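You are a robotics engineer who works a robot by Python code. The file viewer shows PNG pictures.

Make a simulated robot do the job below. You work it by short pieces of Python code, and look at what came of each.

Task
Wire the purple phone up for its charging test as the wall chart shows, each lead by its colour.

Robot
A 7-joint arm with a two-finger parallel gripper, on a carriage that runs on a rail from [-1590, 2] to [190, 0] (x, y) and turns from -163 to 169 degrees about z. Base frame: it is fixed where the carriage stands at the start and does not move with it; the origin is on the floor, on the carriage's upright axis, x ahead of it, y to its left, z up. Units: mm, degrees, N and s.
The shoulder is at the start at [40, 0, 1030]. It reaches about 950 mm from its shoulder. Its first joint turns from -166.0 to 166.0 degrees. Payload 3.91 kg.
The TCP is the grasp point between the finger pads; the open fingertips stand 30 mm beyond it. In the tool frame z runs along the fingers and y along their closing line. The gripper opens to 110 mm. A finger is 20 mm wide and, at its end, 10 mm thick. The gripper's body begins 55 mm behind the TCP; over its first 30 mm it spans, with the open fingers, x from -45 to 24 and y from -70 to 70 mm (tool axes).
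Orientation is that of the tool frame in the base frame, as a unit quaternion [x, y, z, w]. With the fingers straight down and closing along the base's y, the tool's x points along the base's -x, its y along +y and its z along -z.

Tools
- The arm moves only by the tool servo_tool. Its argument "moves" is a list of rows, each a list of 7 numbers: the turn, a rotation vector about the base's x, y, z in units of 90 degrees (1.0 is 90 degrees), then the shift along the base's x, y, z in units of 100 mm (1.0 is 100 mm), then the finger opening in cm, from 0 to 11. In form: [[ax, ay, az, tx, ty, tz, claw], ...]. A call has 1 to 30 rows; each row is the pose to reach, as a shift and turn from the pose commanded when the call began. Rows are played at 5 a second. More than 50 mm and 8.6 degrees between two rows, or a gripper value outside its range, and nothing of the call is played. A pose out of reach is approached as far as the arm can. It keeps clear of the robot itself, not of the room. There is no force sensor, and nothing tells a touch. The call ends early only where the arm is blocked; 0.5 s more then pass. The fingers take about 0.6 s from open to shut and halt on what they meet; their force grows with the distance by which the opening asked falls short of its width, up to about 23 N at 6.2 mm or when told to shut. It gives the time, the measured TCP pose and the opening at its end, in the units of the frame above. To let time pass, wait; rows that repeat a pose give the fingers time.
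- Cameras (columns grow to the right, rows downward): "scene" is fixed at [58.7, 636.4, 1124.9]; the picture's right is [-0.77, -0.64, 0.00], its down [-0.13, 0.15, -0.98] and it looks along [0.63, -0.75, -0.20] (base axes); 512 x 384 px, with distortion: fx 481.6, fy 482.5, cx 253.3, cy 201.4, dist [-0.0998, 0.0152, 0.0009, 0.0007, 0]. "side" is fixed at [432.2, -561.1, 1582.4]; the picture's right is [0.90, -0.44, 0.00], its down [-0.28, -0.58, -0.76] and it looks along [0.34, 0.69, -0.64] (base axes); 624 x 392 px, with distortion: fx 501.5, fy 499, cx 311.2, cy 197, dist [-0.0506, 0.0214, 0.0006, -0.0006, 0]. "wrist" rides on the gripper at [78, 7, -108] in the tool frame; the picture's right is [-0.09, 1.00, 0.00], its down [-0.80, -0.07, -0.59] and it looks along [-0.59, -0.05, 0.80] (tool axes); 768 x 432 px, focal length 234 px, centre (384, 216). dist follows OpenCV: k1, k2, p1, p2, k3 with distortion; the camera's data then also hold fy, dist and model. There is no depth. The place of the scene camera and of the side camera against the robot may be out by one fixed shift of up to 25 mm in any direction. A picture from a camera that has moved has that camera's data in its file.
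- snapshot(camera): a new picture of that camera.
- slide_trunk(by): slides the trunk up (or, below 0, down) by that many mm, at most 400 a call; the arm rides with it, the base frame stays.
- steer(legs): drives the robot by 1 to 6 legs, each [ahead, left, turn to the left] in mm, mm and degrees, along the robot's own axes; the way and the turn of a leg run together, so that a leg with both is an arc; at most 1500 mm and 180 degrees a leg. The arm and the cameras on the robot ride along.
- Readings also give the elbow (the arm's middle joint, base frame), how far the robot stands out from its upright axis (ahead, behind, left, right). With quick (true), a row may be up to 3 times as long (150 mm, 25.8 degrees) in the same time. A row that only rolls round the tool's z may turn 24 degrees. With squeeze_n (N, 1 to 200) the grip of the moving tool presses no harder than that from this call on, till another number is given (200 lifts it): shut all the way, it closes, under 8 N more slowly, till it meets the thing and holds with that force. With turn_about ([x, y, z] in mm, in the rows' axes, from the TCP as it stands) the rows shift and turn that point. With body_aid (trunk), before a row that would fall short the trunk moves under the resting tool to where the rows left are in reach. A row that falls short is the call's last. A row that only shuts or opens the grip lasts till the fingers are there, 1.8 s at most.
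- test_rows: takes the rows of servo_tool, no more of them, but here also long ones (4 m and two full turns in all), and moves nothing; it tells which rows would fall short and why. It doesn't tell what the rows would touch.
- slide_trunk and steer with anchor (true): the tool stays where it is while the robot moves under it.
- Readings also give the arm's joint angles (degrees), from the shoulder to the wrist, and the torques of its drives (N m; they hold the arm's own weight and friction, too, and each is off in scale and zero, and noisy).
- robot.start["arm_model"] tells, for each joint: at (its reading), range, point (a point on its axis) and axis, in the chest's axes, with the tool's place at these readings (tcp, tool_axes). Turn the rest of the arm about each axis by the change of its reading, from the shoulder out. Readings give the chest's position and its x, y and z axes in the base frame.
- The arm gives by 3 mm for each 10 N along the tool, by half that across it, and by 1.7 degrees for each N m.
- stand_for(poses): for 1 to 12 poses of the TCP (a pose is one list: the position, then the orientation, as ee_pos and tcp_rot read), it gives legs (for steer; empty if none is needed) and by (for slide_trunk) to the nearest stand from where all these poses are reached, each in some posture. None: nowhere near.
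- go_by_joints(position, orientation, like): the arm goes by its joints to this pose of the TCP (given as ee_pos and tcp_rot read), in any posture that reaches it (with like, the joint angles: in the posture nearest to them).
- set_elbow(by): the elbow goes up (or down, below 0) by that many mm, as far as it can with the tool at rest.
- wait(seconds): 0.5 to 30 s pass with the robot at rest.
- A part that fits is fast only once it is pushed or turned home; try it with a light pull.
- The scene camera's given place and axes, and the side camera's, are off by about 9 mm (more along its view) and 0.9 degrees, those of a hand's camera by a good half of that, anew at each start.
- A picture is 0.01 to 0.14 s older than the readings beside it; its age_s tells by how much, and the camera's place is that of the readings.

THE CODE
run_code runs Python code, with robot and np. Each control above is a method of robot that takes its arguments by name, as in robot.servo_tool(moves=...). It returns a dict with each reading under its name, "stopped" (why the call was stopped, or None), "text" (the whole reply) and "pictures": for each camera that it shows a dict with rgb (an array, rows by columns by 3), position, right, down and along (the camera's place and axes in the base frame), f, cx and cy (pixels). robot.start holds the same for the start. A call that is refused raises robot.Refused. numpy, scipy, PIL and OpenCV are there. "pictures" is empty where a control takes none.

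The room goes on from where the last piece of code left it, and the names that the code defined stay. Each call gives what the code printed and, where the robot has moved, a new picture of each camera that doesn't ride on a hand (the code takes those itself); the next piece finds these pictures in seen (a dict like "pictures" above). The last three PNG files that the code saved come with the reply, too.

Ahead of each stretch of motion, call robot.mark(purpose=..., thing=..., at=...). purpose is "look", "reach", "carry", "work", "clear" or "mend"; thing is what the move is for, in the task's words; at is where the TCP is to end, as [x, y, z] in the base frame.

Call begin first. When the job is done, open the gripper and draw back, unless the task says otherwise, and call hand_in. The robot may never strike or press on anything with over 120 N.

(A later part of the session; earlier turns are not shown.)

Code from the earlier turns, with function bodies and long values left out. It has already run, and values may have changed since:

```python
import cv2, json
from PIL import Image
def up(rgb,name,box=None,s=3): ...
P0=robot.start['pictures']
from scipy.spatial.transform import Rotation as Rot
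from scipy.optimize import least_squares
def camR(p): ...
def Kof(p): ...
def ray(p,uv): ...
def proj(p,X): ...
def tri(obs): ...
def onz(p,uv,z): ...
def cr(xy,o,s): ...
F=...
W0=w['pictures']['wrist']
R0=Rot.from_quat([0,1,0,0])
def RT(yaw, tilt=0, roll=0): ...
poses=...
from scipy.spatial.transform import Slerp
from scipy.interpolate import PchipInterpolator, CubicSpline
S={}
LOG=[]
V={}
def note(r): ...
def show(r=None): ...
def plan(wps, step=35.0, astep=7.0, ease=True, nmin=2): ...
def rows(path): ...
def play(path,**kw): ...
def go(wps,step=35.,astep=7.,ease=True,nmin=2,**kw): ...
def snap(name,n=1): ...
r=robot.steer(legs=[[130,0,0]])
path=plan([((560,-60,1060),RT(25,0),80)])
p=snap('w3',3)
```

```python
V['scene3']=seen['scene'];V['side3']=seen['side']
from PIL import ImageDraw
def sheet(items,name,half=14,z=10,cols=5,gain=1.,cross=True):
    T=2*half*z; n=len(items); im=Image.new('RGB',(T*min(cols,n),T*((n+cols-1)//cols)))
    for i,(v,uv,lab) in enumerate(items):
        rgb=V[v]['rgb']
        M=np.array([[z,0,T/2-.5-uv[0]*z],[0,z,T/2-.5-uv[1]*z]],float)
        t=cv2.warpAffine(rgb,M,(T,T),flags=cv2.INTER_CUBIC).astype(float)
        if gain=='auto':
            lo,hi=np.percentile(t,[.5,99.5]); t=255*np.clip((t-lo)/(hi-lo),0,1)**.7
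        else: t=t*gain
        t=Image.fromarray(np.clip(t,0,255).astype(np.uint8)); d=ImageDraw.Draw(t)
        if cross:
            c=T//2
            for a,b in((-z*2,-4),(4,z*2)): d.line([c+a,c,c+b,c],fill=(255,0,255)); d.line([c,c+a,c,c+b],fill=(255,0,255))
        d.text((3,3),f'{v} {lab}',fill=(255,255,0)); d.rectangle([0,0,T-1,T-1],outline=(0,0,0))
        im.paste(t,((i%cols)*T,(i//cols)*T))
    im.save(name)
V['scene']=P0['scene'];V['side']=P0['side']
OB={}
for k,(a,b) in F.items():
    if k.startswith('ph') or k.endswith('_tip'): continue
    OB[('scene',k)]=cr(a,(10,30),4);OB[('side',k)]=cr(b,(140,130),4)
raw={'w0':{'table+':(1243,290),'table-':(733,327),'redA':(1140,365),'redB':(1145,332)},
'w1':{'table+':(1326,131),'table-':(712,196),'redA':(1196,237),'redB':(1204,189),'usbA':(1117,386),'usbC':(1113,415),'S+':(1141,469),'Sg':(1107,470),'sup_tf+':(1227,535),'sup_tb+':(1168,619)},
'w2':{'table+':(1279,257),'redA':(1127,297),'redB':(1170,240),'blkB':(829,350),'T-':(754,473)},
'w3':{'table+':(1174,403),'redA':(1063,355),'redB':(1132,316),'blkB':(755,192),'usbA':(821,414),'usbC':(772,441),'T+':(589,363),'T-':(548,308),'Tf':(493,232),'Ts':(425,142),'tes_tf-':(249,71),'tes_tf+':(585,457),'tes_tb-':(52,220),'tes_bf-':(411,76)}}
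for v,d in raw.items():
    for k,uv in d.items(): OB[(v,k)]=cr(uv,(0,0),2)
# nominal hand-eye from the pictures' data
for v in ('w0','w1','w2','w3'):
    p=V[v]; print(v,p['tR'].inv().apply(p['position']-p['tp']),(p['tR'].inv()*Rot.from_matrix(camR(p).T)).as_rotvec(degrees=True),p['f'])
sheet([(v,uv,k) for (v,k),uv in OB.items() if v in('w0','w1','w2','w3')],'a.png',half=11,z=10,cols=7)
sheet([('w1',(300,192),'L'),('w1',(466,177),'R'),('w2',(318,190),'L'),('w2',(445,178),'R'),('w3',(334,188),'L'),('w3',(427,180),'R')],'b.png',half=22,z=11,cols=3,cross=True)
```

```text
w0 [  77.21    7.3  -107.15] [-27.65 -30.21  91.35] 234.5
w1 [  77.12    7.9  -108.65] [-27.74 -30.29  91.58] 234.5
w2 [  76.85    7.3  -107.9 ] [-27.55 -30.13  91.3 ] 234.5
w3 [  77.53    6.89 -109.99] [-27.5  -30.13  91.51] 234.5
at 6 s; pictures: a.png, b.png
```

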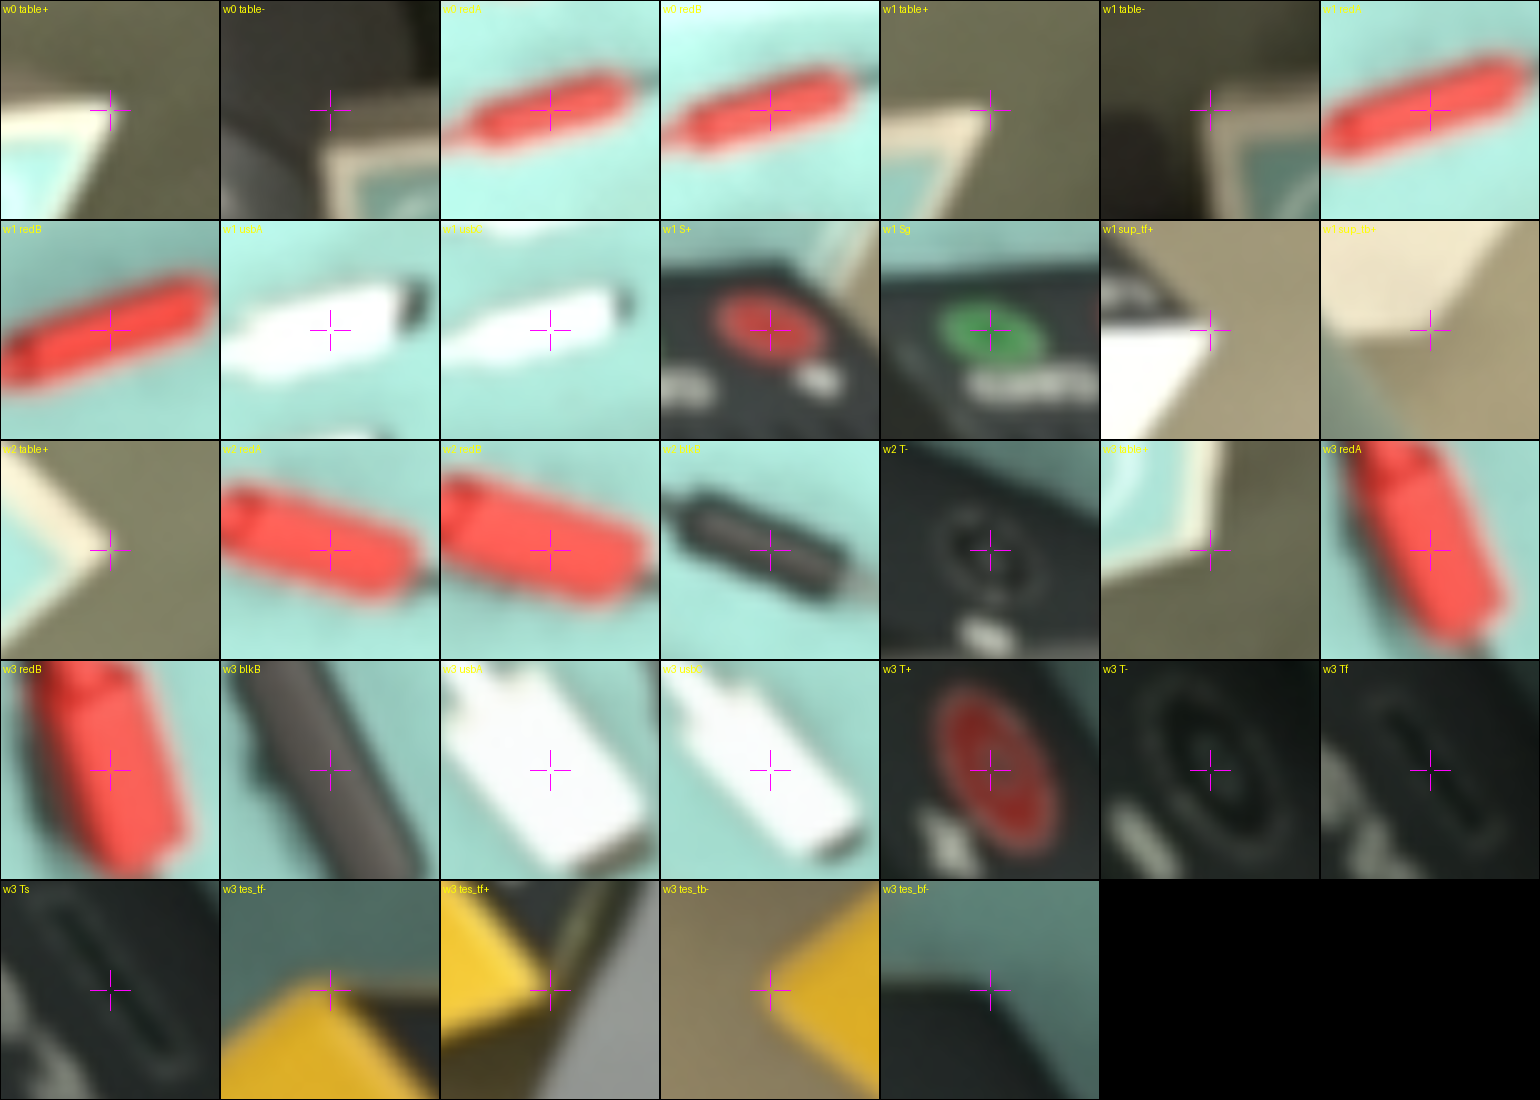

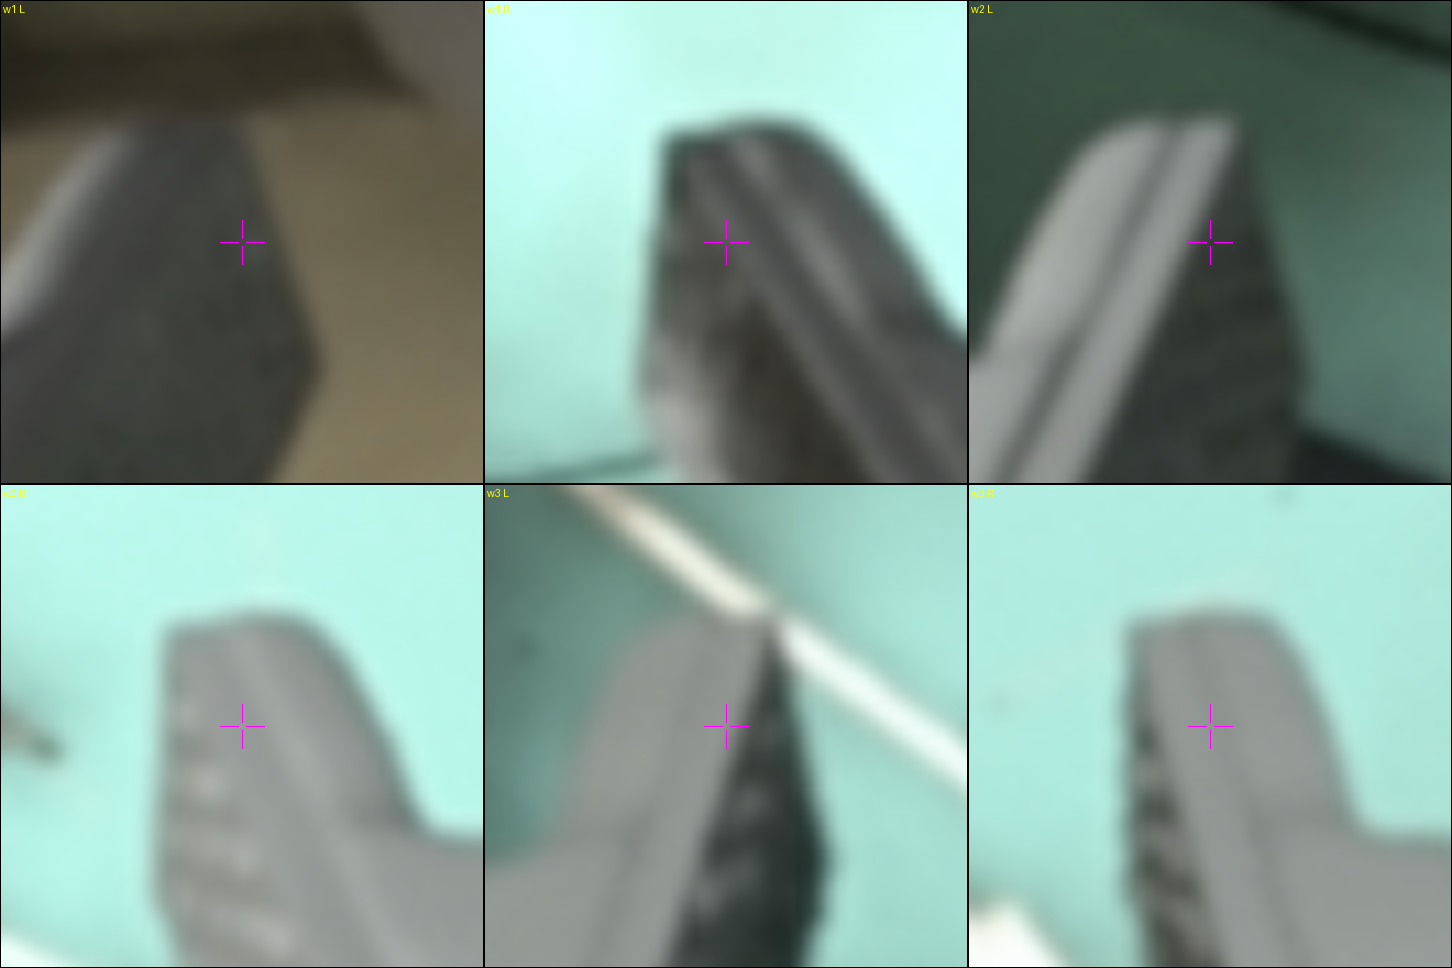

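```python
CMD={'w1':((459.6,-196.3,1125.0),Rot.from_quat([0,1,0,-.001])),'w2':((615,-55,1010),RT(35)),'w3':((672,60,950),RT(72))}
for v,(c,R) in CMD.items():
    p=V[v]; print(v,R.inv().apply(p['position']-np.array(c)),(R.inv()*Rot.from_matrix(camR(p).T)).as_rotvec(degrees=True),p['position'],p['along'])
AM=robot.start['arm_model']
def fk(q,chest):
    T=np.eye(4)
    for a,a0,pt,ax in zip(q,AM['at'],AM['point'],AM['axis']):
        ax=np.array(ax)/np.linalg.norm(ax);R=Rot.from_rotvec(np.radians(a-a0)*ax).as_matrix();M=np.eye(4);M[:3,:3]=R;M[:3,3]=pt-R@pt;T=T@M
    return T[:3,:3]@AM['tcp']+T[:3,3]+chest, Rot.from_matrix(T[:3,:3]@np.array(AM['tool_axes']).T)
for l in LOG: print(l['ee_pos'],fk(l['joint angles'],np.array(l['chest position']))[0],l['chest position'])
for i in range(3):
    s=robot.snapshot(camera='wrist'); print(s['pictures']['wrist']['position'],s['pictures']['wrist']['along'])
print(s['text'],s['taken'])
def tl(c,xy,half=22,z=11): return (c[0]+(xy[0]-half*z)/z,c[1]+(xy[1]-half*z)/z)
FING=[('w1',(10,-1),tl((300,192),(240,118))),('w1',(-10,-1),tl((300,192),(324,368))),
('w1',(10,1),tl((466,177),(662-484,130))),('w1',(-10,1),tl((466,177),(638-484,395))),
('w2',(10,-1),tl((318,190),(1240-968,118))),('w2',(-10,-1),tl((318,190),(1309-968,372))),
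('w2',(10,1),tl((445,178),(165,624-484))),('w2',(-10,1),tl((445,178),(153,885-484))),
('w3',(10,-1),tl((334,188),(775-484,610-484))),('w3',(-10,-1),tl((334,188),(832-484,862-484))),
('w3',(10,1),tl((427,180),(1124-968,622-484))),('w3',(-10,1),tl((427,180),(1124-968,885-484)))]
HE_t=np.array([77.3,7.2,-108.2]);HE_R=Rot.from_rotvec([-27.6,-30.2,91.43],degrees=True)
for v,(x,sg),uv in FING:
    c=HE_R.inv().apply(np.array([x,sg*V[v]['w']/2,30])-HE_t); print(v,x,sg,np.array(uv),c[:2]/c[2]*234.5+[384,216])
```

```text
w1 [  77.12    7.9  -108.65] [-27.74 -30.29  91.58] [ 382.7 -188.4 1233.8] [ 0.59 -0.05 -0.8 ]
w2 [  76.88    5.97 -107.5 ] [-27.53 -30.15  91.39] [ 548.6  -94.2 1117.5] [ 0.51  0.3  -0.8 ]
w3 [  76.28    7.28 -108.6 ] [-27.78 -30.2   91.49] [ 641.5  -10.3 1058.6] [ 0.23  0.55 -0.8 ]
[330.8, -195.5, 1126.1] [ 331.47 -196.27 1124.78] [0.8, -0.3, 1029.2]
[459.6, -196.3, 1125.0] [ 459.83 -197.07 1125.58] [129.5, -0.6, 1030.0]
[615.8, -56.2, 1009.6] [ 616.05  -56.31 1010.43] [129.9, -0.6, 1030.0]
[671.9, 61.8, 948.9] [672.92  60.86 950.4 ] [129.9, -0.5, 1030.0]
[ 641.5  -10.3 1058.6] [ 0.23  0.55 -0.8 ]
[ 641.5  -10.3 1058.6] [ 0.23  0.55 -0.8 ]
[ 641.5  -10.3 1058.6] [ 0.23  0.55 -0.8 ]
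taken 
w1 10 -1 [299.82 180.73] [298.82 179.49]
w1 -10 -1 [307.45 203.45] [307.36 204.71]
w1 10 1 [460.18 166.82] [468.76 165.97]
w1 -10 1 [458.   190.91] [465.04 193.1 ]
w2 10 -1 [320.73 178.73] [321.29 177.71]
w2 -10 -1 [327.   201.82] [328.26 203.17]
w2 10 1 [438.   168.73] [444.75 167.88]
w2 -10 1 [436.91 192.45] [442.82 194.74]
w3 10 -1 [338.45 177.45] [340.44 176.18]
w3 -10 -1 [343.64 200.36] [346.06 201.86]
w3 10 1 [419.18 170.55] [424.69 169.48]
w3 -10 1 [419.18 194.45] [424.23 196.1 ]
at 6 s; pictures: none, as the robot has not moved
```

```python
HE0_t=np.array([77.1,7.1,-108.2]);HE0_R=Rot.from_rotvec([-27.62,-30.2,91.44],degrees=True)
def meanR(Rs,w=None): return Rot.concatenate(Rs).mean(weights=w)
def toolpose(p,l):
    Rc=Rot.from_matrix(camR(p).T)*HE0_R.inv(); pf,Rf=fk(l['joint angles'],np.array(l['chest position']))
    R=meanR([Rc,p['tR']]); pc=np.array(p['position'])-R.apply(HE0_t)
    return (pc+p['tp'])/2,R
for v,l in zip(('w0','w1','w2','w3'),LOG): V[v]['mp'],V[v]['mR']=toolpose(V[v],l)
_snap=snap
def snap(name,n=3):
    p=_snap(name,n); p['mp'],p['mR']=toolpose(p,S['r']); p['cp']=S['cp'].copy(); p['cR']=S['cR']; print(name,'pose',p['mp'],'-cmd',p['mp']-S['cp'],(p['mR']*S['cR'].inv()).as_rotvec(degrees=True)); return p
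OB[('w0','table-')]=(OB[('w0','table-')][0]-1.2,OB[('w0','table-')][1]+3.6)
def adj(v,k,dx,dy): OB[(v,k)]=(OB[(v,k)][0]+dx,OB[(v,k)][1]+dy)
adj('w0','table+',1.,-.5);adj('w1','table-',-.8,.2);adj('w1','table+',.3,-.2);adj('w1','S+',0,-.2);adj('w1','Sg',.2,.3);adj('w1','sup_tf+',.4,-.2);adj('w2','T-',0,.6);adj('w3','T+',.5,0);adj('w3','T-',.4,.3);adj('w3','Tf',1.,.4);adj('w3','Ts',.2,-.6);adj('w3','tes_tf-',-.4,-1.5);adj('w3','tes_tb-',-1,0);adj('w3','tes_bf-',0,-.8);adj('w3','table+',0,-.3)
CAL={}
def pj(pos,R,f,c,X,dist=None,fy=None):
    q=R.inv().apply(np.array(X,float)-pos); n=q[...,:2]/q[...,2:3]
    if dist is not None:
        r2=(n**2).sum(-1,keepdims=True); x,y=n[...,0:1],n[...,1:2]
        n=n*(1+dist[0]*r2+dist[1]*r2**2)+np.concatenate([2*dist[2]*x*y+dist[3]*(r2+2*x*x),dist[2]*(r2+2*y*y)+2*dist[3]*x*y],-1)
    return n*np.array([f,fy or f])+c
PT={}
SOFT={'redA','redB','blkA','blkB','usbA','usbC'}
def BA(freef=False,verbose=True):
    cnt={}
    for (v,k) in OB: cnt[k]=cnt.get(k,0)+1
    ks=[k for k in cnt if cnt[k]>=2]; wv=sorted({v for v,k in OB if v[0]=='w'})
    X0=np.array([PT[k] if k in PT else tri([(cam(v) if CAL else V[v],uv) for (v,kk),uv in OB.items() if kk==k])[0] for k in ks])
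    n0=6+12+4
    def un(x):
        he=(HE0_t+x[:3],HE0_R*Rot.from_rotvec(x[3:6],degrees=True)); C={}
        for i,v in enumerate(('scene','side')):
            C[v]=(V[v]['position']+x[6+6*i:9+6*i],Rot.from_matrix(camR(V[v]).T)*Rot.from_rotvec(x[9+6*i:12+6*i],degrees=True))
        TP={}
        for i,v in enumerate(wv):
            d=x[n0+6*i:n0+6*i+6]; R=Rot.from_rotvec(d[3:],degrees=True)*V[v]['mR']; t=V[v]['mp']+d[:3]; TP[v]=(t,R)
            C[v]=(t+R.apply(he[0]),R*he[1])
        return he,C,x[n0+6*len(wv):].reshape(-1,3),TP
    byv={}
    for (v,k),uv in OB.items():
        if k in ks: byv.setdefault(v,[]).append((ks.index(k),uv,1.2 if k in SOFT else .5,k))
    def res(x,det=False):
        he,C,X,_=un(x); r=[]; D=[]; f=234.5+x[18]
        for v,L in byv.items():
            XX=X[[a[0] for a in L]]; uv=np.array([a[1] for a in L]); sg=np.array([a[2] for a in L])[:,None]
            if v[0]=='w': e=pj(*C[v],f,np.array([383.5,215.5]),XX)-uv
            else: e=pj(*C[v],V[v]['f'],np.array([V[v]['cx']-.5,V[v]['cy']-.5]),XX,V[v]['dist'],V[v]['fy'])-uv
            r.append((e/sg).ravel()); D+=[(v,a[3],ee) for a,ee in zip(L,e)]
        XF=np.array([[xx*(1+x[19]/10),sg*(V[v]['w']/2+x[20]),30+x[21]] for v,(xx,sg),uv in FING])
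        e=pj(*he,f,np.array([383.5,215.5]),XF)-np.array([a[2] for a in FING]); r.append(e.ravel()/.5); D+=[(a[0],'fing',ee) for a,ee in zip(FING,e)]
        r+=[x[:3]/6,x[3:6]/.5,x[6:9]/25,x[9:12]/1,x[12:15]/25,x[15:18]/1,[x[18]/(5 if freef else .1),x[19]/1,x[20]/.7,x[21]/.7]]
        for i in range(len(wv)): d=x[n0+6*i:n0+6*i+6]; r+=[d[:3]/.45,d[3:]/.08]
        return D if det else np.concatenate(r)
    x0=np.concatenate([np.zeros(n0+6*len(wv)),X0.ravel()])
    o=least_squares(res,x0,loss='soft_l1',f_scale=2.); he,C,X,TP=un(o.x)
    sd=np.sqrt(np.diag(np.linalg.pinv(o.jac.T@o.jac)))
    CAL.update(he=he,C=C,TP=TP,f=234.5+o.x[18],x=o.x)
    print('cost',o.cost,'n',len(o.fun),'he',o.x[:6],'sd',sd[:6],'extra',o.x[18:22]);print('scene',o.x[6:12],'side',o.x[12:18])
    for k,xx,s in zip(ks,X,sd[n0+6*len(wv):].reshape(-1,3)):
        PT[k]=xx
        if verbose: print(k,xx,s)
    print('big:',[(v,k,e.round(1).tolist()) for v,k,e in res(o.x,True) if np.linalg.norm(e)>1.1])
def tpose(v): return CAL['TP'][v] if v in CAL['TP'] else (V[v]['mp'],V[v]['mR'])
def cam(v):
    p=dict(V[v])
    if v[0]=='w':
        t,R=tpose(v); pos,Rc=t+R.apply(CAL['he'][0]),R*CAL['he'][1]; p['f']=CAL['f']
    else: pos,Rc=CAL['C']['scene' if v.startswith('scene') else 'side']
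    M=Rc.as_matrix(); p.update(position=pos,right=M[:,0],down=M[:,1],along=M[:,2],cx=p['cx']-.5,cy=p['cy']-.5); return p
BA(True,False);BA()
```

```text
cost 18.662397982410017 n 228 he [ 5.19  2.54 -8.72 -0.02  0.01  0.43] sd [1.34 0.67 1.82 0.2  0.22 0.12] extra [ 0.89 -0.5   0.52  0.1 ]
scene [-10.78   3.79  -4.51  -0.46  -0.01   0.33] side [-1.9  -5.86  7.17 -0.21  0.43  0.02]
big: []
cost 18.76513090317701 n 228 he [ 4.74  2.74 -8.15 -0.01 -0.07  0.42] sd [0.9  0.49 1.29 0.2  0.14 0.12] extra [ 0.   -0.51  0.5   0.09]
scene [-11.39   4.2   -4.53  -0.45  -0.02   0.36] side [-2.58 -6.61  7.51 -0.18  0.46  0.  ]
sup_tf+ [782.44 239.24 927.08] [1.82 2.08 2.62]
sup_tf- [780.69 121.39 928.04] [1.77 1.68 2.23]
sup_tb+ [930.36 238.58 927.86] [2.63 2.37 3.1 ]
sup_tb- [929.49 120.91 928.93] [2.57 1.91 2.76]
sup_bf- [783.14 121.36 801.18] [1.65 1.54 2.69]
tes_tf+ [780.31  88.25 884.55] [1.48 1.27 2.27]
tes_tf- [779.87 -79.05 885.06] [1.54 1.01 2.16]
tes_bf- [781.69 -78.93 801.58] [1.46 1.09 2.51]
tes_tb- [888.69 -79.25 884.2 ] [2.24 1.15 2.19]
table+ [450.56 259.61 796.54] [1.12 1.44 2.19]
redA [521.96 184.77 804.46] [1.11 1.54 2.37]
redB [483.1  174.66 804.65] [1.14 1.45 2.27]
blkA [698.74  30.89 806.12] [2.33 2.36 3.01]
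blkB [659.35  25.36 804.84] [1.18 1.2  2.83]
usbC [714.3  175.4  803.64] [1.6  1.95 2.94]
usbA [674.82 166.74 804.37] [1.42 1.84 2.81]
S+ [781.94 218.36 825.62] [1.64 1.82 2.8 ]
Sg [781.49 180.11 825.91] [1.58 1.67 2.7 ]
S- [781.54 142.7  826.12] [1.66 1.57 2.62]
T+ [781.12  64.96 826.11] [1.37 1.11 2.42]
T- [781.06  28.94 826.11] [1.36 0.99 2.39]
Tf [780.34 -12.04 826.16] [1.41 0.94 2.4 ]
Ts [780.05 -53.27 827.33] [1.44 0.97 2.38]
table- [ 450.58 -241.25  795.24] [1.86 1.18 5.8 ]
big: []
at 6 s; pictures: none, as the robot has not moved
```

```python
c3=cam('w3')
for nm,a,b in (('C',(786,455),(759,426)),('A',(832,431),(808,397))):
    A=onz(c3,cr(a,(0,0),2),805);B=onz(c3,cr(b,(0,0),2),805);d=A-B;print(nm,A,B,np.degrees(np.arctan2(d[1],d[0])),np.linalg.norm(d))
robot.mark(purpose='reach',thing='white lead, small plug',at=[715,171,832])
go([((712,160,878),RT(101),32)])
p=snap('w4'); up(p['rgb'],'a.png',None,2); up(p['rgb'],'b.png',(324,130,444,240),10)
```

```text
C [709.73 189.77 805.  ] [717.02 158.4  805.  ] 103.090253813387 32.208161179360964
A [672.41 182.58 805.  ] [677.91 149.77 805.  ] 99.50830191600559 33.26175050807738
t 7.7 pos [711.9, 160.2, 880.6] err [-0.1  0.2  2.6] rerr [ 0.19 -0.31  0.12] w 31.6 stop None
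  q [-3.0, 41.3, 19.1, 92.3, -16.6, 49.0, -72.6] tau [0.37, -30.46, 3.87, -5.09, -0.14, -0.01, 0.02] chest [129.8, -0.6, 1030.0]
w4 pose [712.44 159.9  880.38] -cmd [ 0.44 -0.1   2.38] [ 0.15 -0.3   0.1 ]
at 8 s; pictures: scene, side, a.png, b.png
```

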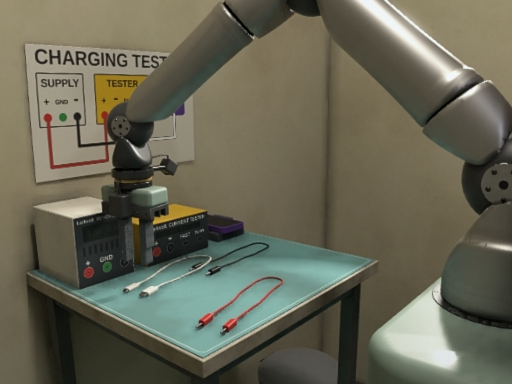

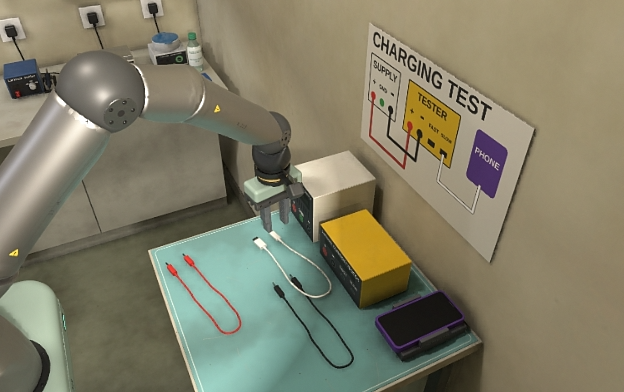

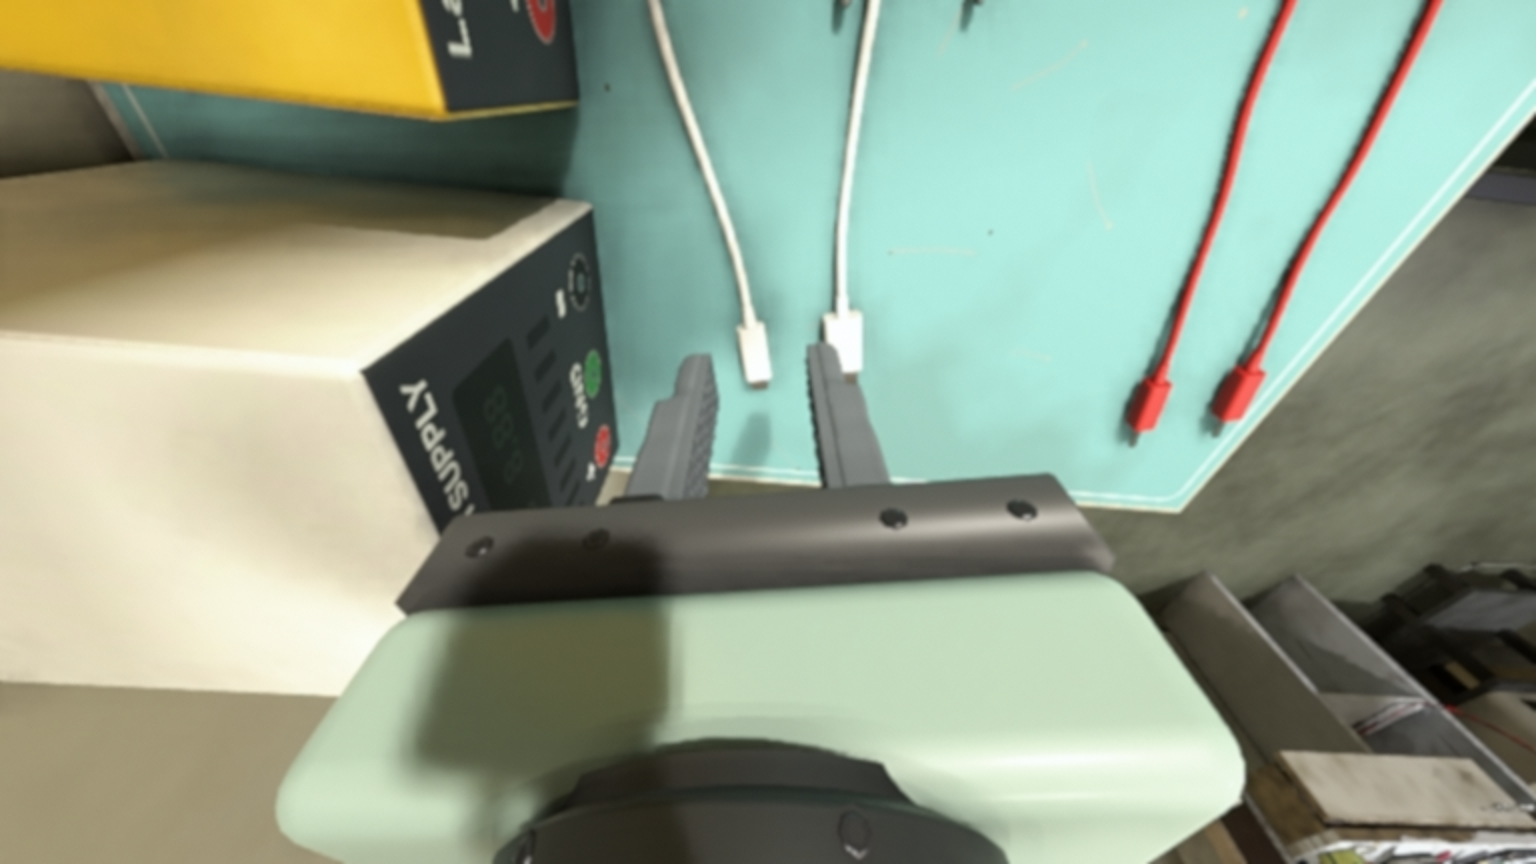

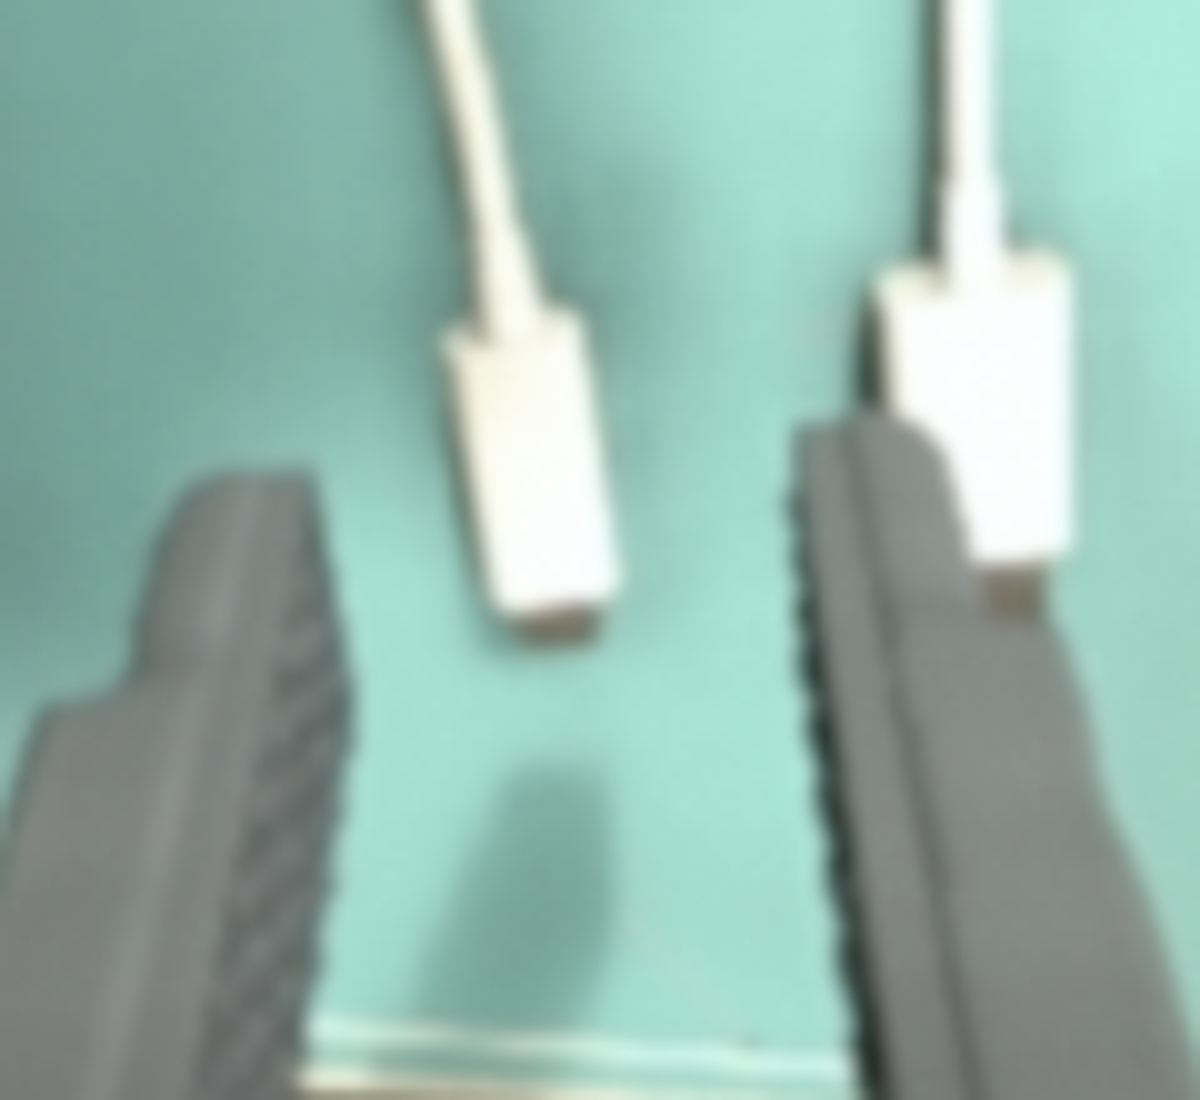

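```python
V['scene4']=seen['scene'];V['side4']=seen['side']
def addraw(v,d,o=(0,0),s=2):
    for k,uv in d.items(): OB[(v,k)]=cr(uv,o,s)
addraw('w4',{'table+':(1181,512),'redA':(1149,404),'redB':(1239,393),'usbC':(755,354),'S-':(580,283),'Sg':(592,373),'S+':(602,445),'sup_tf-':(362,372),'sup_bf-':(592,206),'tes_tf+':(444,117),'tes_bf+':(578,103),'dot1':(607,88),'dot2':(991,232)})
addraw('w3',{'dot1':(631,361),'dot2':(869,318),'tes_bf+':(621,378)})
d2=onz(cam('w4'),OB[('w4','dot2')],800);d1=onz(cam('w4'),OB[('w4','dot1')],800);print(d1,d2)
it=[(v,uv,k) for (v,k),uv in OB.items() if v=='w4' or k in('tes_bf+',)]
it+=[(v,proj(cam(v),d),nm) for v in('w1','w2','w3','side') for nm,d in(('dot1',d1),('dot2',d2))]
sheet(it,'a.png',half=14,z=9,cols=6,gain='auto')
print([(a[0],a[2],np.round(a[1],1)) for a in it[-8:]])
sheet([('w3',(386,220),'C'),('w3',(410,207),'A'),('w4',(377,177),'C'),('w4',(421,172),'A')],'b.png',half=24,z=14,cols=2)
```

```text
[772.32  84.34 800.  ] [625.56 115.93 800.  ]
[('w1', 'dot1', array([508.2, 228.4])), ('w1', 'dot2', array([539.4, 172.9])), ('w2', 'dot1', array([405.7, 235.8])), ('w2', 'dot2', array([473.7, 181.9])), ('w3', 'dot1', array([315.9, 181.4])), ('w3', 'dot2', array([434.5, 159.4])), ('side', 'dot1', array([316.5, 254.8])), ('side', 'dot2', array([246.9, 267.5]))]
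at 8 s; pictures: a.png, b.png
```

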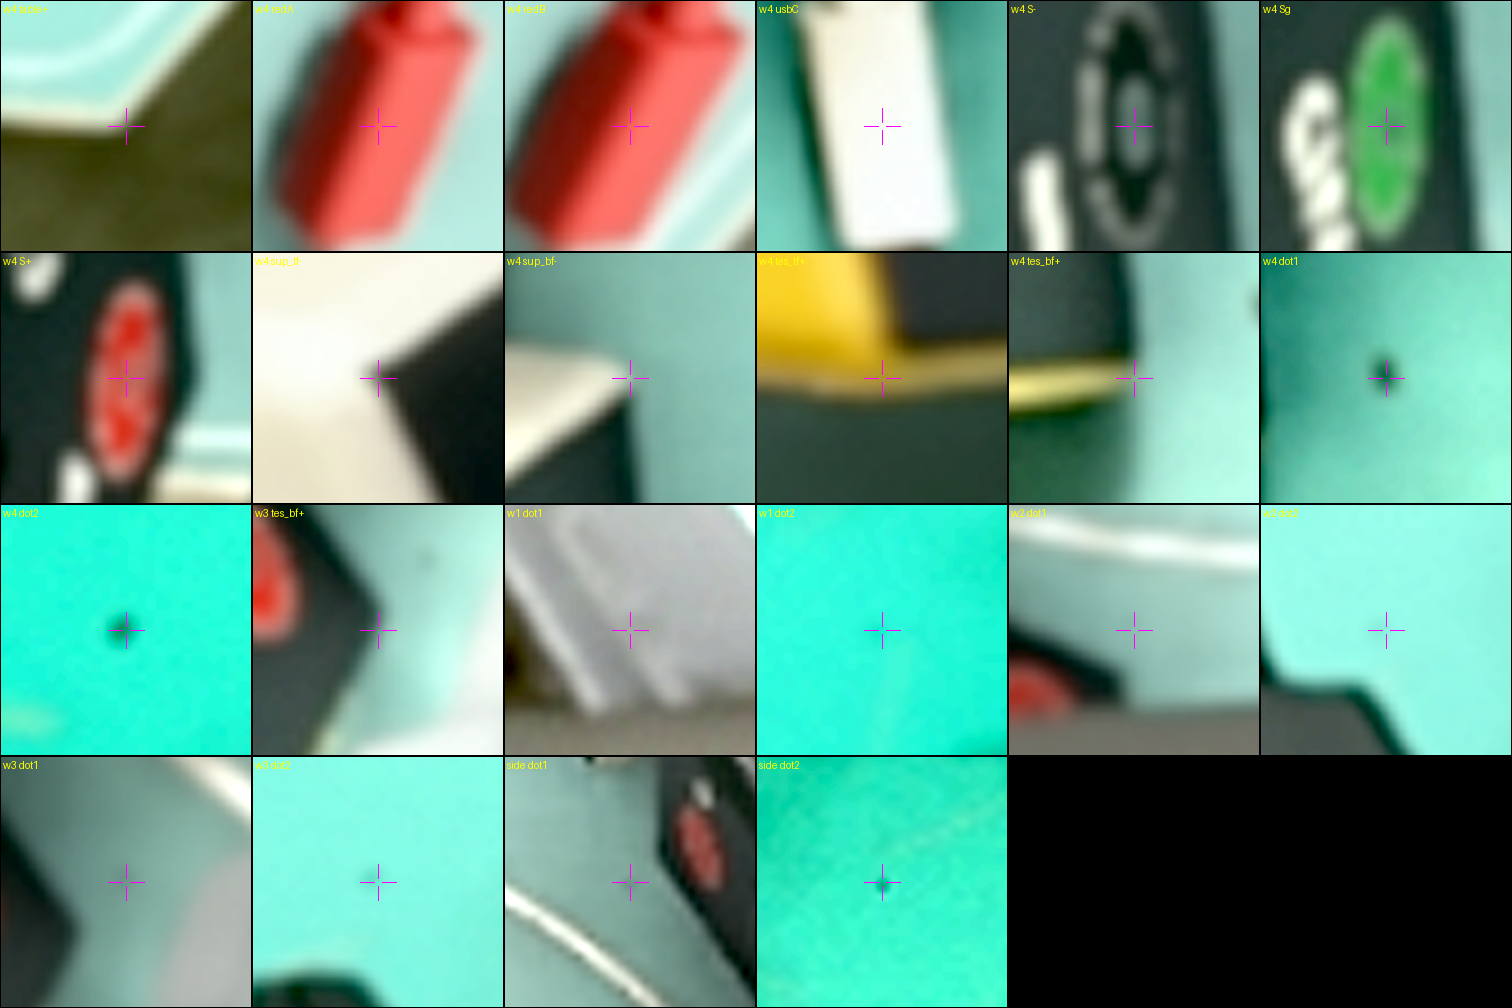

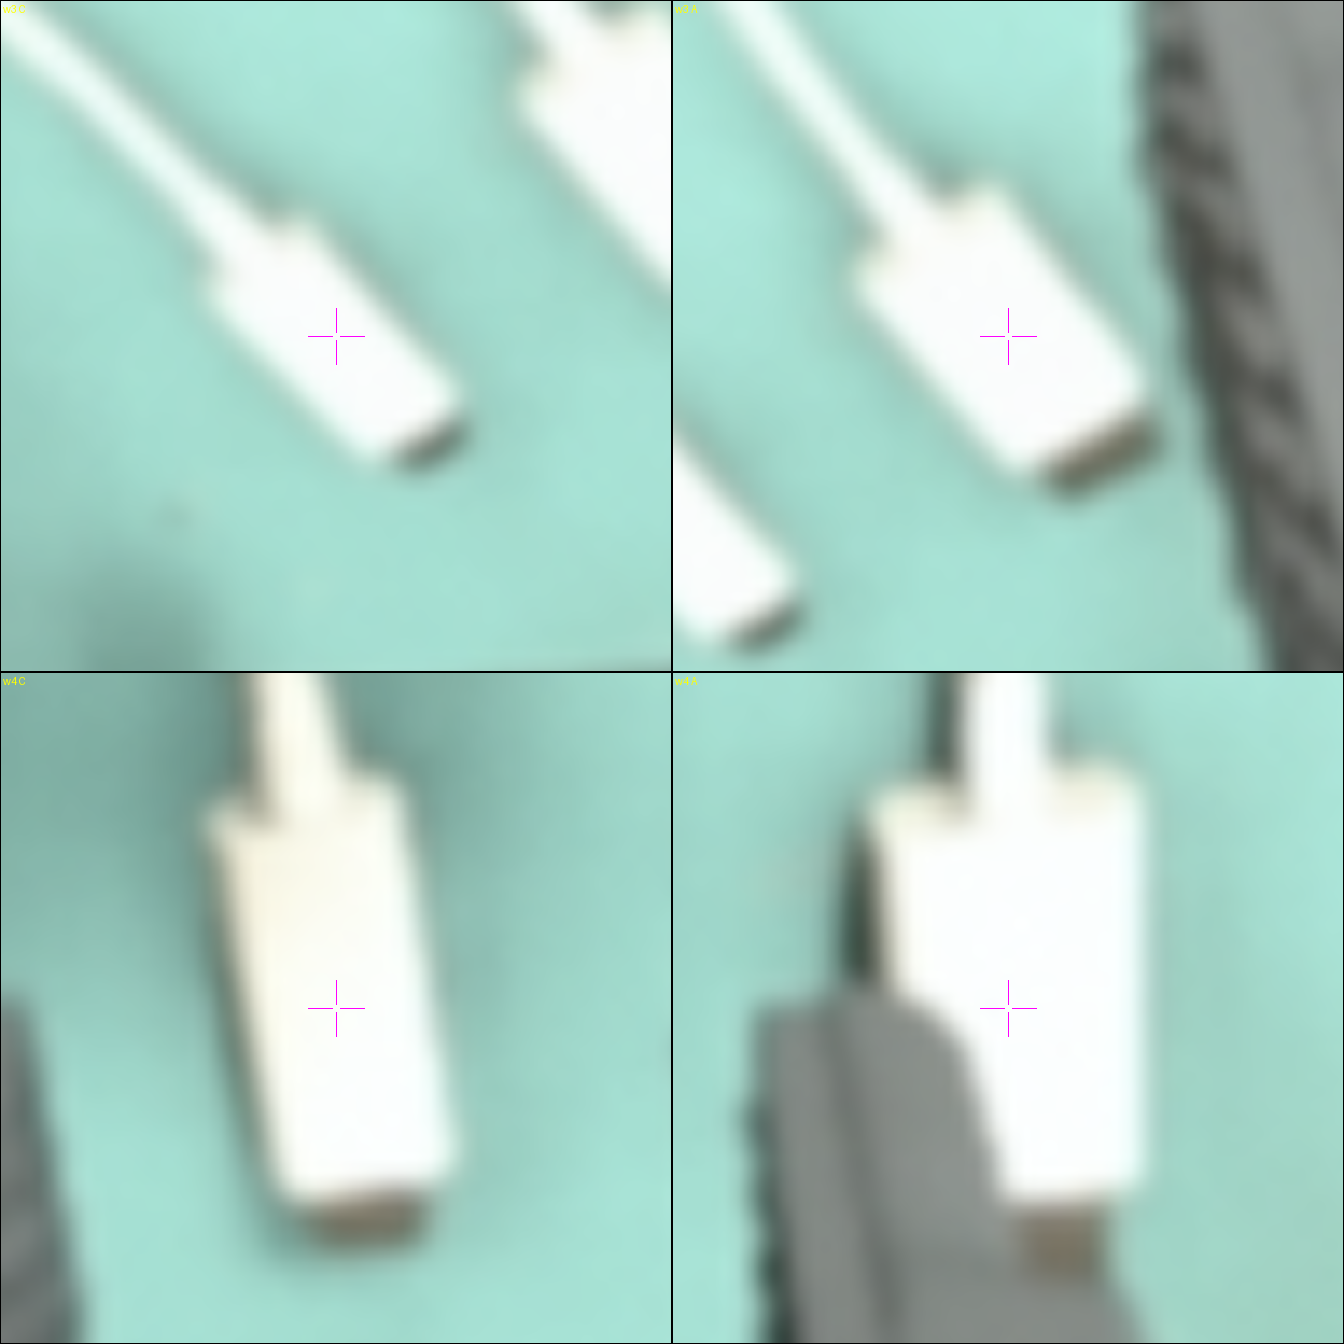

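```python
adj('w4','table+',0,.9);adj('w4','S+',0,.2);adj('w4','Sg',.1,.1);adj('w4','S-',.1,-.2);adj('w4','sup_tf-',-1.2,-.6);adj('w4','sup_bf-',0,-1.2);adj('w4','tes_tf+',-.3,1);adj('w4','dot1',-.2,-.5);adj('w4','dot2',-.5,0);adj('w3','tes_bf+',.5,-.3)
OB[('w3','dot1')]=(315.9,180.7);OB[('w3','dot2')]=(433.9,159.1);OB[('side','dot1')]=(316.4,255.0);OB[('side','dot2')]=(246.9,267.8)
def t14(c,xy): return tl(c,xy,24,14)
OB[('w3','Cf')]=t14((386,220),(416,438));OB[('w4','Cf')]=t14((377,177),(370,1195-672))
OB[('w3','Ctip')]=t14((386,220),(443,461));OB[('w4','Ctip')]=t14((377,177),(372,1245-672))
OB[('w3','Cr')]=t14((386,220),(255,249));OB[('w4','Cr')]=t14((377,177),(302,787-672))
def t10(xy): return cr(xy,(324,130),10)
FING+=[('w4',(10,-1),t10((315,468))),('w4',(-10,-1),t10((357,700))),('w4',(10,1),t10((796,428)))]
BA()
c4=cam('w4')
for nm,xy,z in (('FL',(283,1205),806.5),('FR',(459,1183),806.5),('RL',(206,803),800.5),('RR',(398,770),800.5),('tipL',(315,1250),804.5),('tipR',(430,1240),804.5)):
    print(nm,onz(c4,t14((377,177),(xy[0],xy[1]-672)),z))
```

```text
cost 30.876479793268153 n 288 he [ 5.07  2.75 -8.64 -0.01 -0.07  0.43] sd [0.69 0.38 1.09 0.16 0.11 0.11] extra [-0.   -0.49  0.68  0.1 ]
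scene [-11.11   4.61  -1.45  -0.55   0.01   0.09] side [ 1.84 -8.03  8.79 -0.24  0.21  0.07]
sup_tf+ [782.46 239.56 927.32] [1.38 1.66 1.95]
sup_tf- [781.16 121.57 928.65] [1.14 1.13 1.63]
sup_tb+ [930.46 239.05 927.69] [2.   1.93 2.38]
sup_tb- [929.77 121.2  928.7 ] [1.97 1.63 2.2 ]
sup_bf- [781.64 120.66 801.3 ] [0.85 0.85 2.12]
tes_tf+ [781.83  89.12 884.32] [0.88 0.75 1.68]
tes_tf- [780.12 -79.36 885.57] [1.22 0.86 1.76]
tes_bf- [781.73 -79.19 802.19] [1.14 0.91 2.03]
tes_tb- [889.07 -79.52 884.66] [1.71 0.98 1.76]
table+ [450.23 259.13 797.97] [0.87 0.95 1.56]
redA [521.64 183.98 805.52] [0.94 1.04 1.72]
redB [482.84 173.76 805.78] [0.97 0.97 1.65]
blkA [698.68  30.49 806.9 ] [2.21 2.29 2.68]
blkB [659.17  25.08 805.73] [1.08 1.1  2.51]
usbC [714.19 175.79 804.21] [0.95 1.45 2.38]
usbA [674.55 166.61 805.06] [1.29 1.64 2.36]
S+ [781.37 218.7  826.1 ] [0.84 1.4  2.02]
Sg [781.1  180.31 826.3 ] [0.83 1.2  2.01]
S- [780.92 142.39 826.28] [0.83 0.98 2.01]
T+ [781.16  64.84 826.58] [1.02 0.89 1.91]
T- [781.06  28.79 826.59] [1.03 0.8  1.9 ]
Tf [780.42 -12.25 826.7 ] [1.07 0.78 1.91]
Ts [780.13 -53.52 827.92] [1.12 0.81 1.92]
table- [ 450.11 -241.13  796.13] [1.74 1.11 5.7 ]
tes_bf+ [781.03  88.69 805.3 ] [1.05 0.78 2.66]
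dot1 [772.24  83.57 800.26] [0.8  0.73 2.1 ]
dot2 [625.81 115.67 799.55] [0.62 0.69 1.73]
Cf [711.09 189.59 805.22] [0.59 1.94 3.12]
Ctip [710.45 195.08 802.85] [0.6  2.06 3.22]
Cr [717.76 162.61 801.83] [0.59 1.54 3.05]
big: [('scene', 'tes_tf+', [-1.5, -0.2]), ('w2', 'redB', [-1.1, -0.7])]
FL [716.85 190.23 806.5 ]
FR [705.3  187.35 806.5 ]
RL [723.85 164.76 800.5 ]
RR [711.9  161.31 800.5 ]
tipL [714.4  194.75 804.5 ]
tipR [706.67 193.16 804.5 ]
at 8 s; pictures: none, as the robot has not moved
```

```python
robot.mark(purpose='reach',thing='white lead, small plug',at=[715,173,831])
go([((714.8,172.5,848),RT(104.3),28),((715.0,173.2,830.5),RT(104.3),28)],step=14)
p=snap('w5'); up(p['rgb'],'a.png',None,2); up(p['rgb'],'b.png',(324,130,444,240),10)
```

```text
t 9.0 pos [714.5, 173.6, 832.3] err [-0.5  0.4  1.8] rerr [ 0.02 -0.16 -0.17] w 27.4 stop None
  q [-4.9, 46.7, 18.4, 91.2, -18.8, 45.2, -72.9] tau [0.25, -28.6, 3.5, -5.05, -0.29, 0.07, 0.01] chest [129.7, -0.6, 1030.1]
w5 pose [714.65 173.36 831.95] -cmd [-0.35  0.16  1.45] [ 0.02 -0.1  -0.13]
at 9 s; pictures: scene, side, a.png, b.png
```

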